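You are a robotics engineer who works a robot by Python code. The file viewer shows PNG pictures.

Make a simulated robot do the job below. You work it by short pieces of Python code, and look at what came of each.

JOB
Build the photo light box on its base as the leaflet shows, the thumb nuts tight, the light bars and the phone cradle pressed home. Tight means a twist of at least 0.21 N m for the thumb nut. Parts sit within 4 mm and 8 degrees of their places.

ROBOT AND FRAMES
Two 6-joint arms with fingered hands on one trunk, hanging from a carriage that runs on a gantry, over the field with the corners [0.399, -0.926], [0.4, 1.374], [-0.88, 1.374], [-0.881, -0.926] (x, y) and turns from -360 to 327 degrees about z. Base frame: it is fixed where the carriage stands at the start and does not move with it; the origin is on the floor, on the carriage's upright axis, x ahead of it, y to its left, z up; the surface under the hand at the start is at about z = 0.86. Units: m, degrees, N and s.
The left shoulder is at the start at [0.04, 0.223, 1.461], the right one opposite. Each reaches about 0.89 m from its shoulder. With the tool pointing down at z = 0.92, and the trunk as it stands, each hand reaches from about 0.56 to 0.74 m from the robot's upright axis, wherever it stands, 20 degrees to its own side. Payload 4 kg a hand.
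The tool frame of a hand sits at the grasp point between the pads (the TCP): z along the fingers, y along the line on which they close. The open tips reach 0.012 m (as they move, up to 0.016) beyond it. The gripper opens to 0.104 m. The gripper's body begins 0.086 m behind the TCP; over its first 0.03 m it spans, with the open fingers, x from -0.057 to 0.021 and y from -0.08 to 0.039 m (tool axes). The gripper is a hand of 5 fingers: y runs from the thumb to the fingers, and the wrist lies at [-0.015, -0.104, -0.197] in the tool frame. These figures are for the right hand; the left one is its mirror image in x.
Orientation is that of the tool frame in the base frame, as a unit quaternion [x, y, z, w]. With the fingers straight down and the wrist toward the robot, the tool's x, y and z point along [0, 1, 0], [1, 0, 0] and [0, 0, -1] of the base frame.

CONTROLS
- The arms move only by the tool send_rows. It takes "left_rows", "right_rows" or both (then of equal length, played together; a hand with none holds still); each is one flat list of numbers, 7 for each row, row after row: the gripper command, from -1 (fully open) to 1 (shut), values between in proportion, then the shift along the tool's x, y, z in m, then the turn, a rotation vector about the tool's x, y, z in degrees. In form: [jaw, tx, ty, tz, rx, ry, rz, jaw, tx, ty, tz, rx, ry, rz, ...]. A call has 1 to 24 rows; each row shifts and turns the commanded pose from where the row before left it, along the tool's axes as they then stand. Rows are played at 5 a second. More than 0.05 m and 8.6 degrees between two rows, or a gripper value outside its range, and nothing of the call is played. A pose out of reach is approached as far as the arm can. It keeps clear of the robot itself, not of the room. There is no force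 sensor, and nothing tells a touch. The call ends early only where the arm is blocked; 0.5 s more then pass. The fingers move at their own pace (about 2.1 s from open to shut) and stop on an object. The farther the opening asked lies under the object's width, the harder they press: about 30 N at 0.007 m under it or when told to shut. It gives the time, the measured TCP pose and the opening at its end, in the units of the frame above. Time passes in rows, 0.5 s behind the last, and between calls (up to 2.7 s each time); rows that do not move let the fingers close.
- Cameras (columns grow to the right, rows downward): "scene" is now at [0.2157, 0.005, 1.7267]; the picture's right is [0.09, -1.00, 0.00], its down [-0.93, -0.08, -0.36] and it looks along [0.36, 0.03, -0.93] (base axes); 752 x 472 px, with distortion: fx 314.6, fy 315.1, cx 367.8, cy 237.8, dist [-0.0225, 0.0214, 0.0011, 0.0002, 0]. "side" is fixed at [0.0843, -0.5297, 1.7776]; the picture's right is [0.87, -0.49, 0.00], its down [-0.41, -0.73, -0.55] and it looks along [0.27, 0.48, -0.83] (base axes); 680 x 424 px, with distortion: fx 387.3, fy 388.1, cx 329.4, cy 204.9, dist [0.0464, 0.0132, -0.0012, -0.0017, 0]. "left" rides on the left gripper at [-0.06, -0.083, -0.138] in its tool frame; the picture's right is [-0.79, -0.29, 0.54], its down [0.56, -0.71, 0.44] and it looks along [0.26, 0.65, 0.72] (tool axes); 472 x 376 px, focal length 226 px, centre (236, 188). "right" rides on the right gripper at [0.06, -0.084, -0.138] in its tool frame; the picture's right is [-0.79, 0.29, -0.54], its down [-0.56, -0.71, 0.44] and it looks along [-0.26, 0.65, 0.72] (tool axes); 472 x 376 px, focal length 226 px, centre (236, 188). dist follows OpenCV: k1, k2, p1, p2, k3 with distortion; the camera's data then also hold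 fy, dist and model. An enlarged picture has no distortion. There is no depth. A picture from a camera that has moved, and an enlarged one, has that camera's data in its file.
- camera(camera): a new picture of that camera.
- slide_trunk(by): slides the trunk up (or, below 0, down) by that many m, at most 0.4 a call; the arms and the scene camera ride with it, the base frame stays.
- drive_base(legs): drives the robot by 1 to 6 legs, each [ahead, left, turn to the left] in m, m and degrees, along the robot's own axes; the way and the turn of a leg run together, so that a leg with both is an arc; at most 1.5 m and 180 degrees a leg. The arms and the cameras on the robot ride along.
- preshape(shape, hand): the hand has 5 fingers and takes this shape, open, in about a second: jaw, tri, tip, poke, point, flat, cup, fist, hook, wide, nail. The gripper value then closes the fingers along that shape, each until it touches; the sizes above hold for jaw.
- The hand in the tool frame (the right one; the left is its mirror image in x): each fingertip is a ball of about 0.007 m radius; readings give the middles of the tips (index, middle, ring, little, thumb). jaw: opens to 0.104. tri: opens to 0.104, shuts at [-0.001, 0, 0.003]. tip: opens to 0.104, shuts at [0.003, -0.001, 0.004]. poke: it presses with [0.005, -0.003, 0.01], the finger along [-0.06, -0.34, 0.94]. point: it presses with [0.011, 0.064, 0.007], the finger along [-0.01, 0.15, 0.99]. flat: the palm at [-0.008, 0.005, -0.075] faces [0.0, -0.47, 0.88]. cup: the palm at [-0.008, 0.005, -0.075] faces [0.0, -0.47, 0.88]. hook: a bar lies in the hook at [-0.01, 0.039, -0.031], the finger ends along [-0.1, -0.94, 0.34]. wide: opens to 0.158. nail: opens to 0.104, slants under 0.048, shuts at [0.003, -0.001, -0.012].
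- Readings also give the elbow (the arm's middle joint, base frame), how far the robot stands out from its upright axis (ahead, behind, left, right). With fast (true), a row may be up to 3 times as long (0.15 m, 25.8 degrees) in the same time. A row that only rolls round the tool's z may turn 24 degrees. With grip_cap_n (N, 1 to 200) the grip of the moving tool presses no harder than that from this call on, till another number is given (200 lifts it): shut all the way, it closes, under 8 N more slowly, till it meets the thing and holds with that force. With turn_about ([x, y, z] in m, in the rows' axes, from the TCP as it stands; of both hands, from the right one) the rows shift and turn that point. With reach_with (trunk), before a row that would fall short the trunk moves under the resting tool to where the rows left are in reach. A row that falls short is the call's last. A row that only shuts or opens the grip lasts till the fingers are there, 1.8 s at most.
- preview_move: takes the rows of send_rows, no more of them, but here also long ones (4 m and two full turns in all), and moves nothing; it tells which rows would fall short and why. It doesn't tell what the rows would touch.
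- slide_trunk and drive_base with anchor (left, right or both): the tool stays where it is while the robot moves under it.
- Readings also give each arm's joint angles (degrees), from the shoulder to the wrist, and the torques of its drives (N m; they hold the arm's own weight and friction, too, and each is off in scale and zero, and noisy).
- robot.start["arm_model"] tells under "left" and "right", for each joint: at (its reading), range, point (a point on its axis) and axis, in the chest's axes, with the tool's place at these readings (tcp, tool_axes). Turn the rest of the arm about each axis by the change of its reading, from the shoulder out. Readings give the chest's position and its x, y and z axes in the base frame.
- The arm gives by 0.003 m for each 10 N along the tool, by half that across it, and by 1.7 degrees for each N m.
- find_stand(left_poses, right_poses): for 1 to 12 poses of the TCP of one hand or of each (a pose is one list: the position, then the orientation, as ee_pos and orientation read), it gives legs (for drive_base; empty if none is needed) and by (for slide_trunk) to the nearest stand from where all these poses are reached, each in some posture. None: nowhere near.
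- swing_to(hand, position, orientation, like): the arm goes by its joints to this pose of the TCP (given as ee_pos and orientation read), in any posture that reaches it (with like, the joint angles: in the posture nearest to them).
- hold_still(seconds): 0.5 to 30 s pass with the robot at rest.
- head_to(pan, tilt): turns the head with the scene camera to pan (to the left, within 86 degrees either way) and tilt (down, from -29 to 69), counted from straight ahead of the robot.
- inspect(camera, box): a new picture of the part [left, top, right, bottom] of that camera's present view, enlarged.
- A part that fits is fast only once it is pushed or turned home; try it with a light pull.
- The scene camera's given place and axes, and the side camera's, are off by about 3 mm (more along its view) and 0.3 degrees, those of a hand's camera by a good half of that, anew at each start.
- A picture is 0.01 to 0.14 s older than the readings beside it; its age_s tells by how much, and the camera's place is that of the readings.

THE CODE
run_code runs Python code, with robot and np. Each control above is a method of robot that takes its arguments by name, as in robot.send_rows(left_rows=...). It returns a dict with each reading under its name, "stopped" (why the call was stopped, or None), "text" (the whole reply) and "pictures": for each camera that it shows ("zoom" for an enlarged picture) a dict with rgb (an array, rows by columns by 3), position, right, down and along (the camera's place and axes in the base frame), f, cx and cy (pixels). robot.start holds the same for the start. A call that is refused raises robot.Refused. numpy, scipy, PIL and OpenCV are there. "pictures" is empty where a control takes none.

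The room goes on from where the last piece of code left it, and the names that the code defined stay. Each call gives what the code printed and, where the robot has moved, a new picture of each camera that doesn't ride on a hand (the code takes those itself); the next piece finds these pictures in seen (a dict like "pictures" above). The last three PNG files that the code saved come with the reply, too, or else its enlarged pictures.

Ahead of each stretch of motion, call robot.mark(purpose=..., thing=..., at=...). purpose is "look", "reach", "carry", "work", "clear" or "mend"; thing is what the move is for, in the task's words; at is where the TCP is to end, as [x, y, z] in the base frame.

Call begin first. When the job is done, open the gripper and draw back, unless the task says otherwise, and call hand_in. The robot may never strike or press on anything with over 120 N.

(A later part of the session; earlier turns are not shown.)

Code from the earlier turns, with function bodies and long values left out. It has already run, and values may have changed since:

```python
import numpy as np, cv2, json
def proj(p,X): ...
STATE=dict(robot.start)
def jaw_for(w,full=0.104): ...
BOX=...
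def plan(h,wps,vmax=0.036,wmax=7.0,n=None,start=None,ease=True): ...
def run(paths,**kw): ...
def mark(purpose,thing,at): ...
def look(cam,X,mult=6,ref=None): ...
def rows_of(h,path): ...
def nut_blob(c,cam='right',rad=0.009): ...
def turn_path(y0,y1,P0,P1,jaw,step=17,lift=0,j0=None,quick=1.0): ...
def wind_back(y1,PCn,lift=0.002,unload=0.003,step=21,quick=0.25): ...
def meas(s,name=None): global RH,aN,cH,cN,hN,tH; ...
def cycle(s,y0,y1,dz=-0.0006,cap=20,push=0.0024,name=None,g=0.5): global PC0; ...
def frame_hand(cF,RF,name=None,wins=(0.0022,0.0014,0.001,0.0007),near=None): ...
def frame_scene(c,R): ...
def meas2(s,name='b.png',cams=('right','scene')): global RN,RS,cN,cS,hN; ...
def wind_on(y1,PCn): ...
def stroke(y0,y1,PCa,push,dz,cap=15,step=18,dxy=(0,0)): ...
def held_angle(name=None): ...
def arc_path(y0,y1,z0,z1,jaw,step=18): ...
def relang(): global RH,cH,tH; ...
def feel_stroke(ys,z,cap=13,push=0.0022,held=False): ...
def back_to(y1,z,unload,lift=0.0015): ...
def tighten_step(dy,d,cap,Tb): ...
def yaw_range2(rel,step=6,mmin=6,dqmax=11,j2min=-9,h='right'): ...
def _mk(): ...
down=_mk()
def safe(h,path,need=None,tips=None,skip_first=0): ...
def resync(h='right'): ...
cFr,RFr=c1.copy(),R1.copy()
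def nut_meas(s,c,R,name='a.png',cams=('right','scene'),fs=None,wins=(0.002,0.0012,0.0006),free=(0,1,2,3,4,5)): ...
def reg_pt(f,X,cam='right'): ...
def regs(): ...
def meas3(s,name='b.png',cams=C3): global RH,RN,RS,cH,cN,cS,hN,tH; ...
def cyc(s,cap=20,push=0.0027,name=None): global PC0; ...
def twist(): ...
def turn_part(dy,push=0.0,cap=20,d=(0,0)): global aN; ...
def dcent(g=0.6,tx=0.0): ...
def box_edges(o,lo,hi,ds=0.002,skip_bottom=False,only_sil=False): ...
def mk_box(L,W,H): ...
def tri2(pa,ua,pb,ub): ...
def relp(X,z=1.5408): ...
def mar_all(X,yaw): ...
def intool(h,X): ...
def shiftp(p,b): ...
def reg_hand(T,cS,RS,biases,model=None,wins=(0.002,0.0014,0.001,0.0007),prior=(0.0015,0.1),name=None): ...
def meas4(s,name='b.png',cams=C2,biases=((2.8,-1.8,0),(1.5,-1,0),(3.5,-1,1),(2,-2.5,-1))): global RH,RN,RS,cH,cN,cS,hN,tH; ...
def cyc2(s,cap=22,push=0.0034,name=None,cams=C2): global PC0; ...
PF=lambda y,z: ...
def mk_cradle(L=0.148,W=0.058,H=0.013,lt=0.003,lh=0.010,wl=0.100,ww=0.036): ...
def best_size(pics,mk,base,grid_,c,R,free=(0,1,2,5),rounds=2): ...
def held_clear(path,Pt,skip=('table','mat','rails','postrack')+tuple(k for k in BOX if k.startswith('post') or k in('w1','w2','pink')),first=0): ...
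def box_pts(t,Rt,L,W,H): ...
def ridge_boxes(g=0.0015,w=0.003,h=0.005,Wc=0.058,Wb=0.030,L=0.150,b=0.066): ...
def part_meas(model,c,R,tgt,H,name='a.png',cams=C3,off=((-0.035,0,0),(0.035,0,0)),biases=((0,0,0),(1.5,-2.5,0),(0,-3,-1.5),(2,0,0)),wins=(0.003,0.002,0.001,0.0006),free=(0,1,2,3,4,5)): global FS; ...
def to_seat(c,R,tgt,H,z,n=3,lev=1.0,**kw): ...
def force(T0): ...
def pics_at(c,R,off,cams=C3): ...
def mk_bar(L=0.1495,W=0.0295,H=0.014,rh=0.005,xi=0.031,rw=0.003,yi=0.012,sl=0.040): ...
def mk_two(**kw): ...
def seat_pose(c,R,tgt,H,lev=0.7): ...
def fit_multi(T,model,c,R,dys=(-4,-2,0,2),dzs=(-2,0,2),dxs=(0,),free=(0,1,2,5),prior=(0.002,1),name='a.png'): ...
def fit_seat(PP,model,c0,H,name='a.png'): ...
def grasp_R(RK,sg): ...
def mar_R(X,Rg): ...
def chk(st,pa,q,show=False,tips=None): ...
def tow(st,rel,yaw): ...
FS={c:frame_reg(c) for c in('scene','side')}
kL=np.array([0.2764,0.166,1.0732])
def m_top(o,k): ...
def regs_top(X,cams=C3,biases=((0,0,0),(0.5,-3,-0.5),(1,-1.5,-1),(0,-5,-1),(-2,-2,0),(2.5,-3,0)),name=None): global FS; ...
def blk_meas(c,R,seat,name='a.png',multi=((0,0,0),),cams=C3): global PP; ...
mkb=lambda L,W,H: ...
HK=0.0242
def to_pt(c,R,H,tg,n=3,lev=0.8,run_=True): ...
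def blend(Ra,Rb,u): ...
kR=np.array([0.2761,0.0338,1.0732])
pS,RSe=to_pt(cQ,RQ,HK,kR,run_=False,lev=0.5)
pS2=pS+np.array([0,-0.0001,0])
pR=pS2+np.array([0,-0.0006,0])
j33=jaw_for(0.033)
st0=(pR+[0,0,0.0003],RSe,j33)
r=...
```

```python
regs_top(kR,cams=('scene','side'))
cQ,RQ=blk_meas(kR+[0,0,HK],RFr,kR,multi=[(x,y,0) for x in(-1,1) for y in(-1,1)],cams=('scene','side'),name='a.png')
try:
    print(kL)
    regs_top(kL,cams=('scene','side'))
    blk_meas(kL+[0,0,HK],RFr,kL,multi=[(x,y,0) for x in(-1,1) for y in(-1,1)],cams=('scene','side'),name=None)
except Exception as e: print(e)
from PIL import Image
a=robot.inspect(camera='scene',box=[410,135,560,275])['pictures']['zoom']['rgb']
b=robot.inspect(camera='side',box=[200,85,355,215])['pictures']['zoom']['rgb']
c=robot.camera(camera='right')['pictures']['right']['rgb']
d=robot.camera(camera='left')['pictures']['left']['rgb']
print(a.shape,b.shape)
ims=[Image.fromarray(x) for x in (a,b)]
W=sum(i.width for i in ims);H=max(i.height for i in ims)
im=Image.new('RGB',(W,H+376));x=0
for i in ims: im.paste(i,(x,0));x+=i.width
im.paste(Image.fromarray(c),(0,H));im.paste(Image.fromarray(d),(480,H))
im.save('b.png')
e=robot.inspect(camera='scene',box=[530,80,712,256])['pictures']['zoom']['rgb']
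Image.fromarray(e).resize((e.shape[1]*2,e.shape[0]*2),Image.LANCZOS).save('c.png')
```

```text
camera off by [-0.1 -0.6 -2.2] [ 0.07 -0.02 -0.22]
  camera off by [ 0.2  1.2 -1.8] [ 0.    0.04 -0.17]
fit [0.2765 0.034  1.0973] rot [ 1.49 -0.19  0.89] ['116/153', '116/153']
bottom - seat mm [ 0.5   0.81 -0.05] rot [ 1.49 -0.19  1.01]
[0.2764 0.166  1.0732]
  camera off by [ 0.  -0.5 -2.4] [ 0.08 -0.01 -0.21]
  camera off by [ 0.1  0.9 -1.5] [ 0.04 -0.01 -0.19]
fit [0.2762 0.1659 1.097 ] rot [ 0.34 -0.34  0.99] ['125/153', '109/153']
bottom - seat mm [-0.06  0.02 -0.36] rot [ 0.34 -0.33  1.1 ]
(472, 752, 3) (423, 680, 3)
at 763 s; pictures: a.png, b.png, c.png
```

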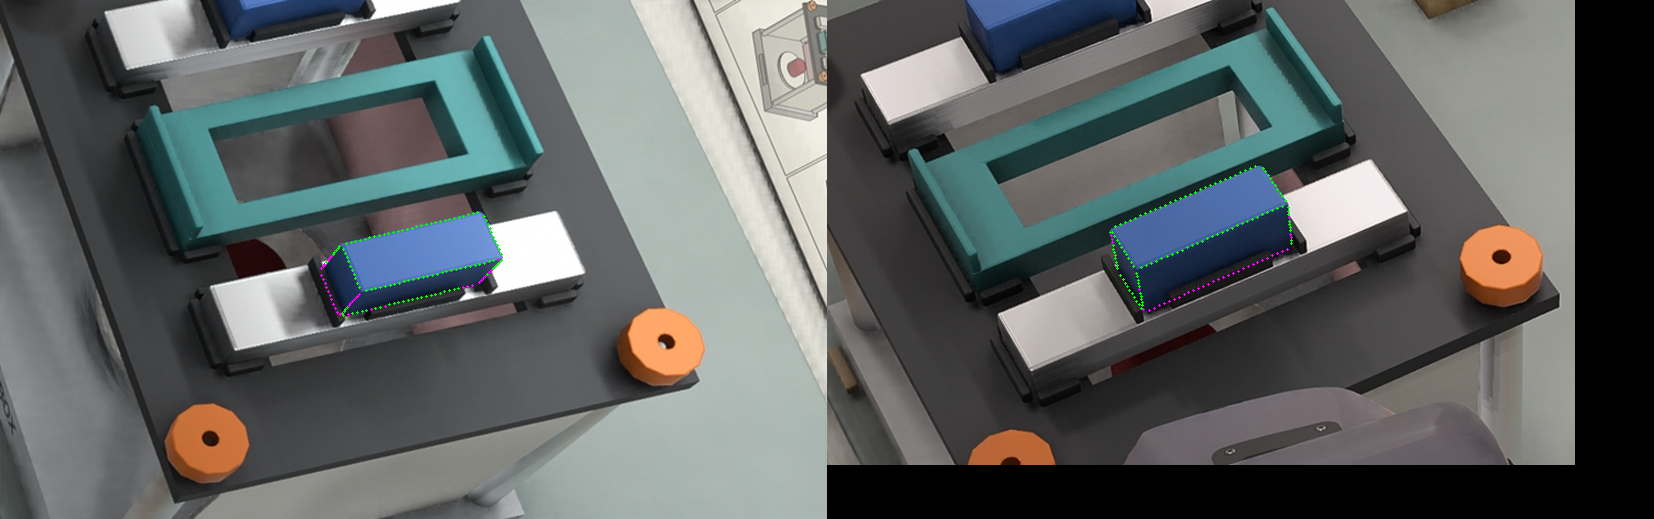

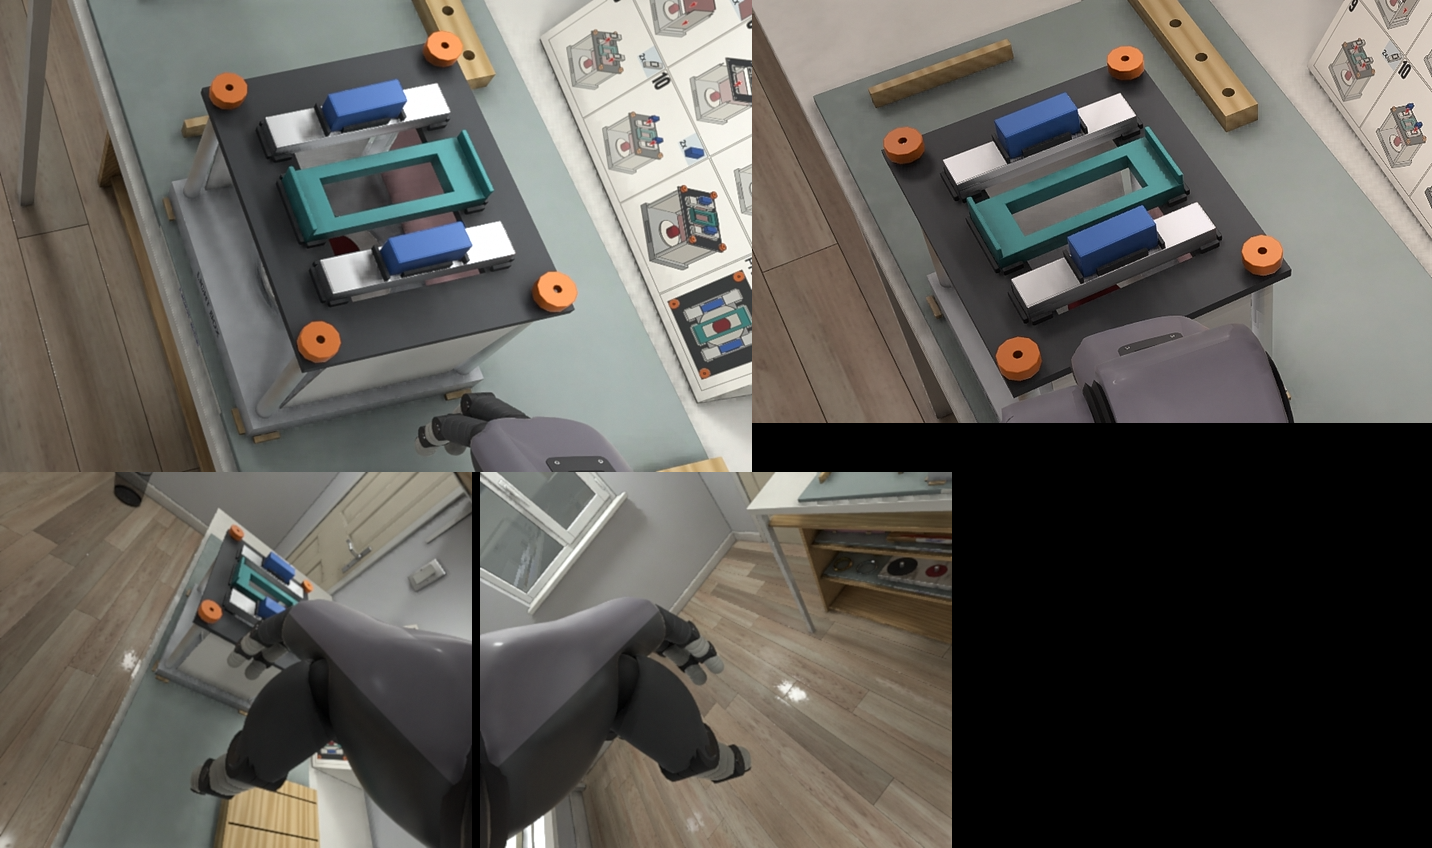

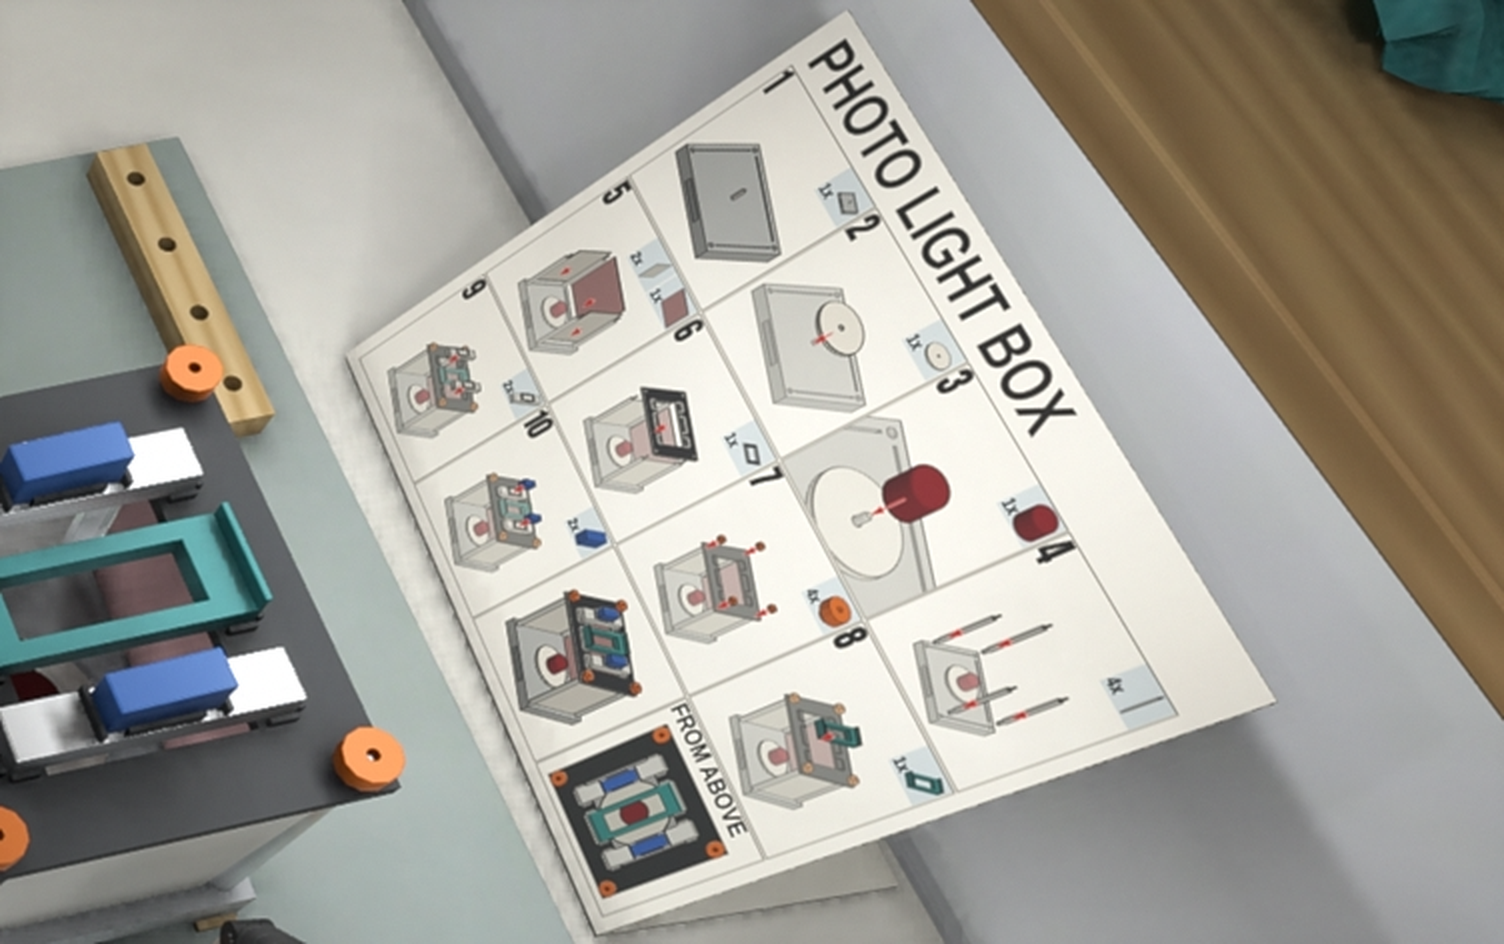

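```python
import cv2
regs_top(cFr+[0,0,0.014],cams=('scene','side'))
print({k:BOX[k] for k in ('nutFL','nutFR','nutNL','nutNR')})
print(cFr)
```

```text
  camera off by [-0.1 -0.6 -2.2] [ 0.06 -0.03 -0.23]
  camera off by [ 0.2  1.1 -1.7] [ 0.02  0.01 -0.18]
{'nutFL': ([0.355, 0.198, 1.057], [0.387, 0.229, 1.073]), 'nutFR': ([0.355, -0.033, 1.057], [0.387, -0.001, 1.073]), 'nutNL': ([0.166, 0.198, 1.057], [0.198, 0.231, 1.073]), 'nutNR': ([0.164, -0.03, 1.057], [0.196, 0.003, 1.073])}
[0.2764 0.1    1.0572]
at 763 s; pictures: 5044_zoom.png, 5045_zoom.png, 5046_zoom.png
```

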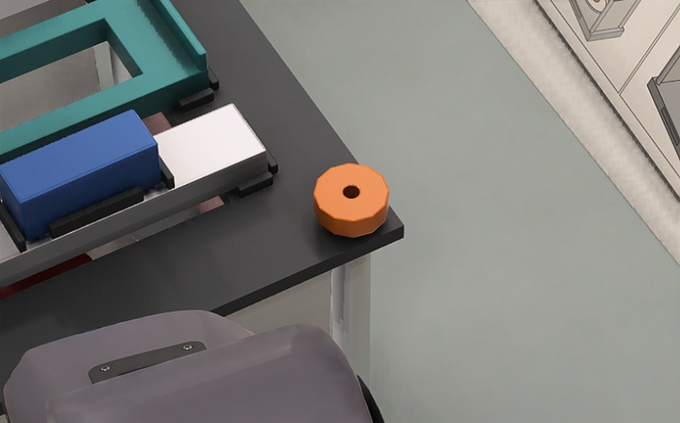

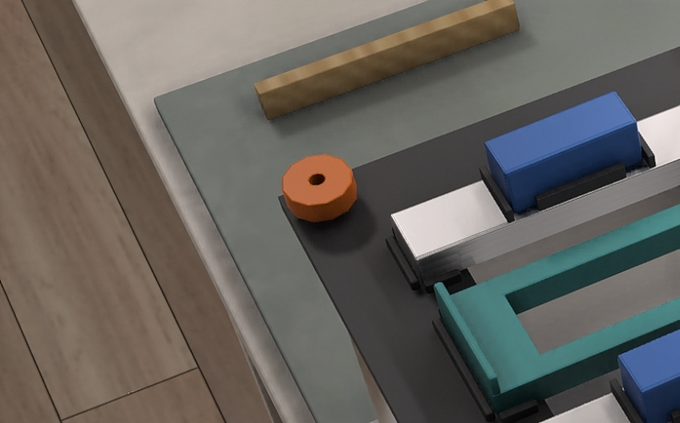

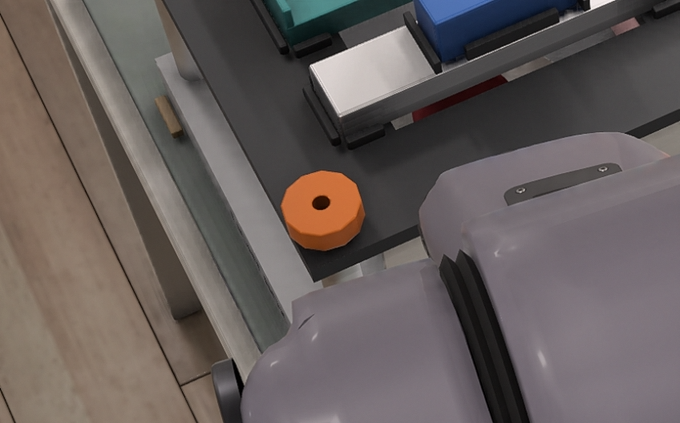

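```python
from scipy.optimize import least_squares
from scipy import ndimage as ndi
res={}
for k in ('nutFL','nutFR','nutNL','nutNR'):
    lo,hi=map(np.array,BOX[k]);X=(lo+hi)/2;X[2]=1.072
    obs=[]
    for cam in ('scene','side'):
        p=FS[cam](look(cam,X,6));rgb=p['rgb'].astype(float)
        m=(rgb[...,0]>1.45*rgb[...,1])&(rgb[...,0]>2.0*rgb[...,2])&(rgb[...,0]>60)
        lab,n=ndi.label(m);u=proj(p,X)[0]
        cs=ndi.center_of_mass(m,lab,range(1,n+1));sz=ndi.sum(m,lab,range(1,n+1))
        i=min([j for j in range(n) if sz[j]>500],key=lambda j:np.hypot(cs[j][1]-u[0],cs[j][0]-u[1]))
        full=ndi.binary_fill_holes(lab==i+1);inner=ndi.binary_erosion(full,iterations=8)
        top=np.percentile(rgb[...,0][full],70)
        hole=inner&(rgb[...,0]<0.62*top);l2,n2=ndi.label(hole)
        s2=ndi.sum(hole,l2,range(1,n2+1));c2=ndi.center_of_mass(hole,l2,range(1,n2+1))
        j=min([j for j in range(n2) if s2[j]>40],key=lambda j:np.hypot(c2[j][1]-u[0],c2[j][0]-u[1]))
        hh=cv2.convexHull(np.argwhere(l2==j+1)[:,::-1].astype(np.int32));M=cv2.moments(hh)
        obs.append((p,np.array([M['m10']/M['m00'],M['m01']/M['m00']])))
    s=least_squares(lambda X:np.concatenate([proj(p,X)[0]-u for p,u in obs]),X,x_scale=0.001)
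    print(k,s.x.round(4),'top over frame mm',round((s.x[2]-cFr[2])*1000,1),'res px',np.abs(s.fun).max().round(1))
Image.fromarray(robot.inspect(camera='scene',box=[415,170,530,275])['pictures']['zoom']['rgb']).save('a.png')
```

```text
nutFL [0.3718 0.2146 1.0724] top over frame mm 15.2 res px 0.1
nutFR [ 0.37   -0.0155  1.0724] top over frame mm 15.2 res px 0.4
nutNL [0.1825 0.216  1.0721] top over frame mm 14.9 res px 0.1
nutNR [ 0.1798 -0.0136  1.0723] top over frame mm 15.1 res px 0.0
at 763 s; pictures: a.png
```

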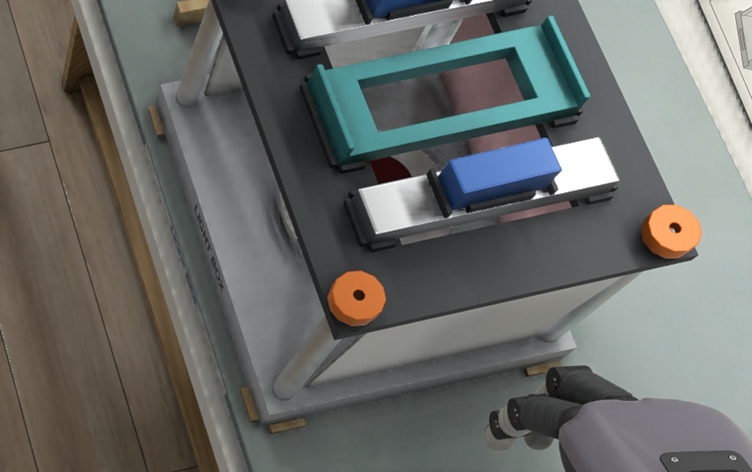

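Request:
hand_in()

```text
Handed in.
```

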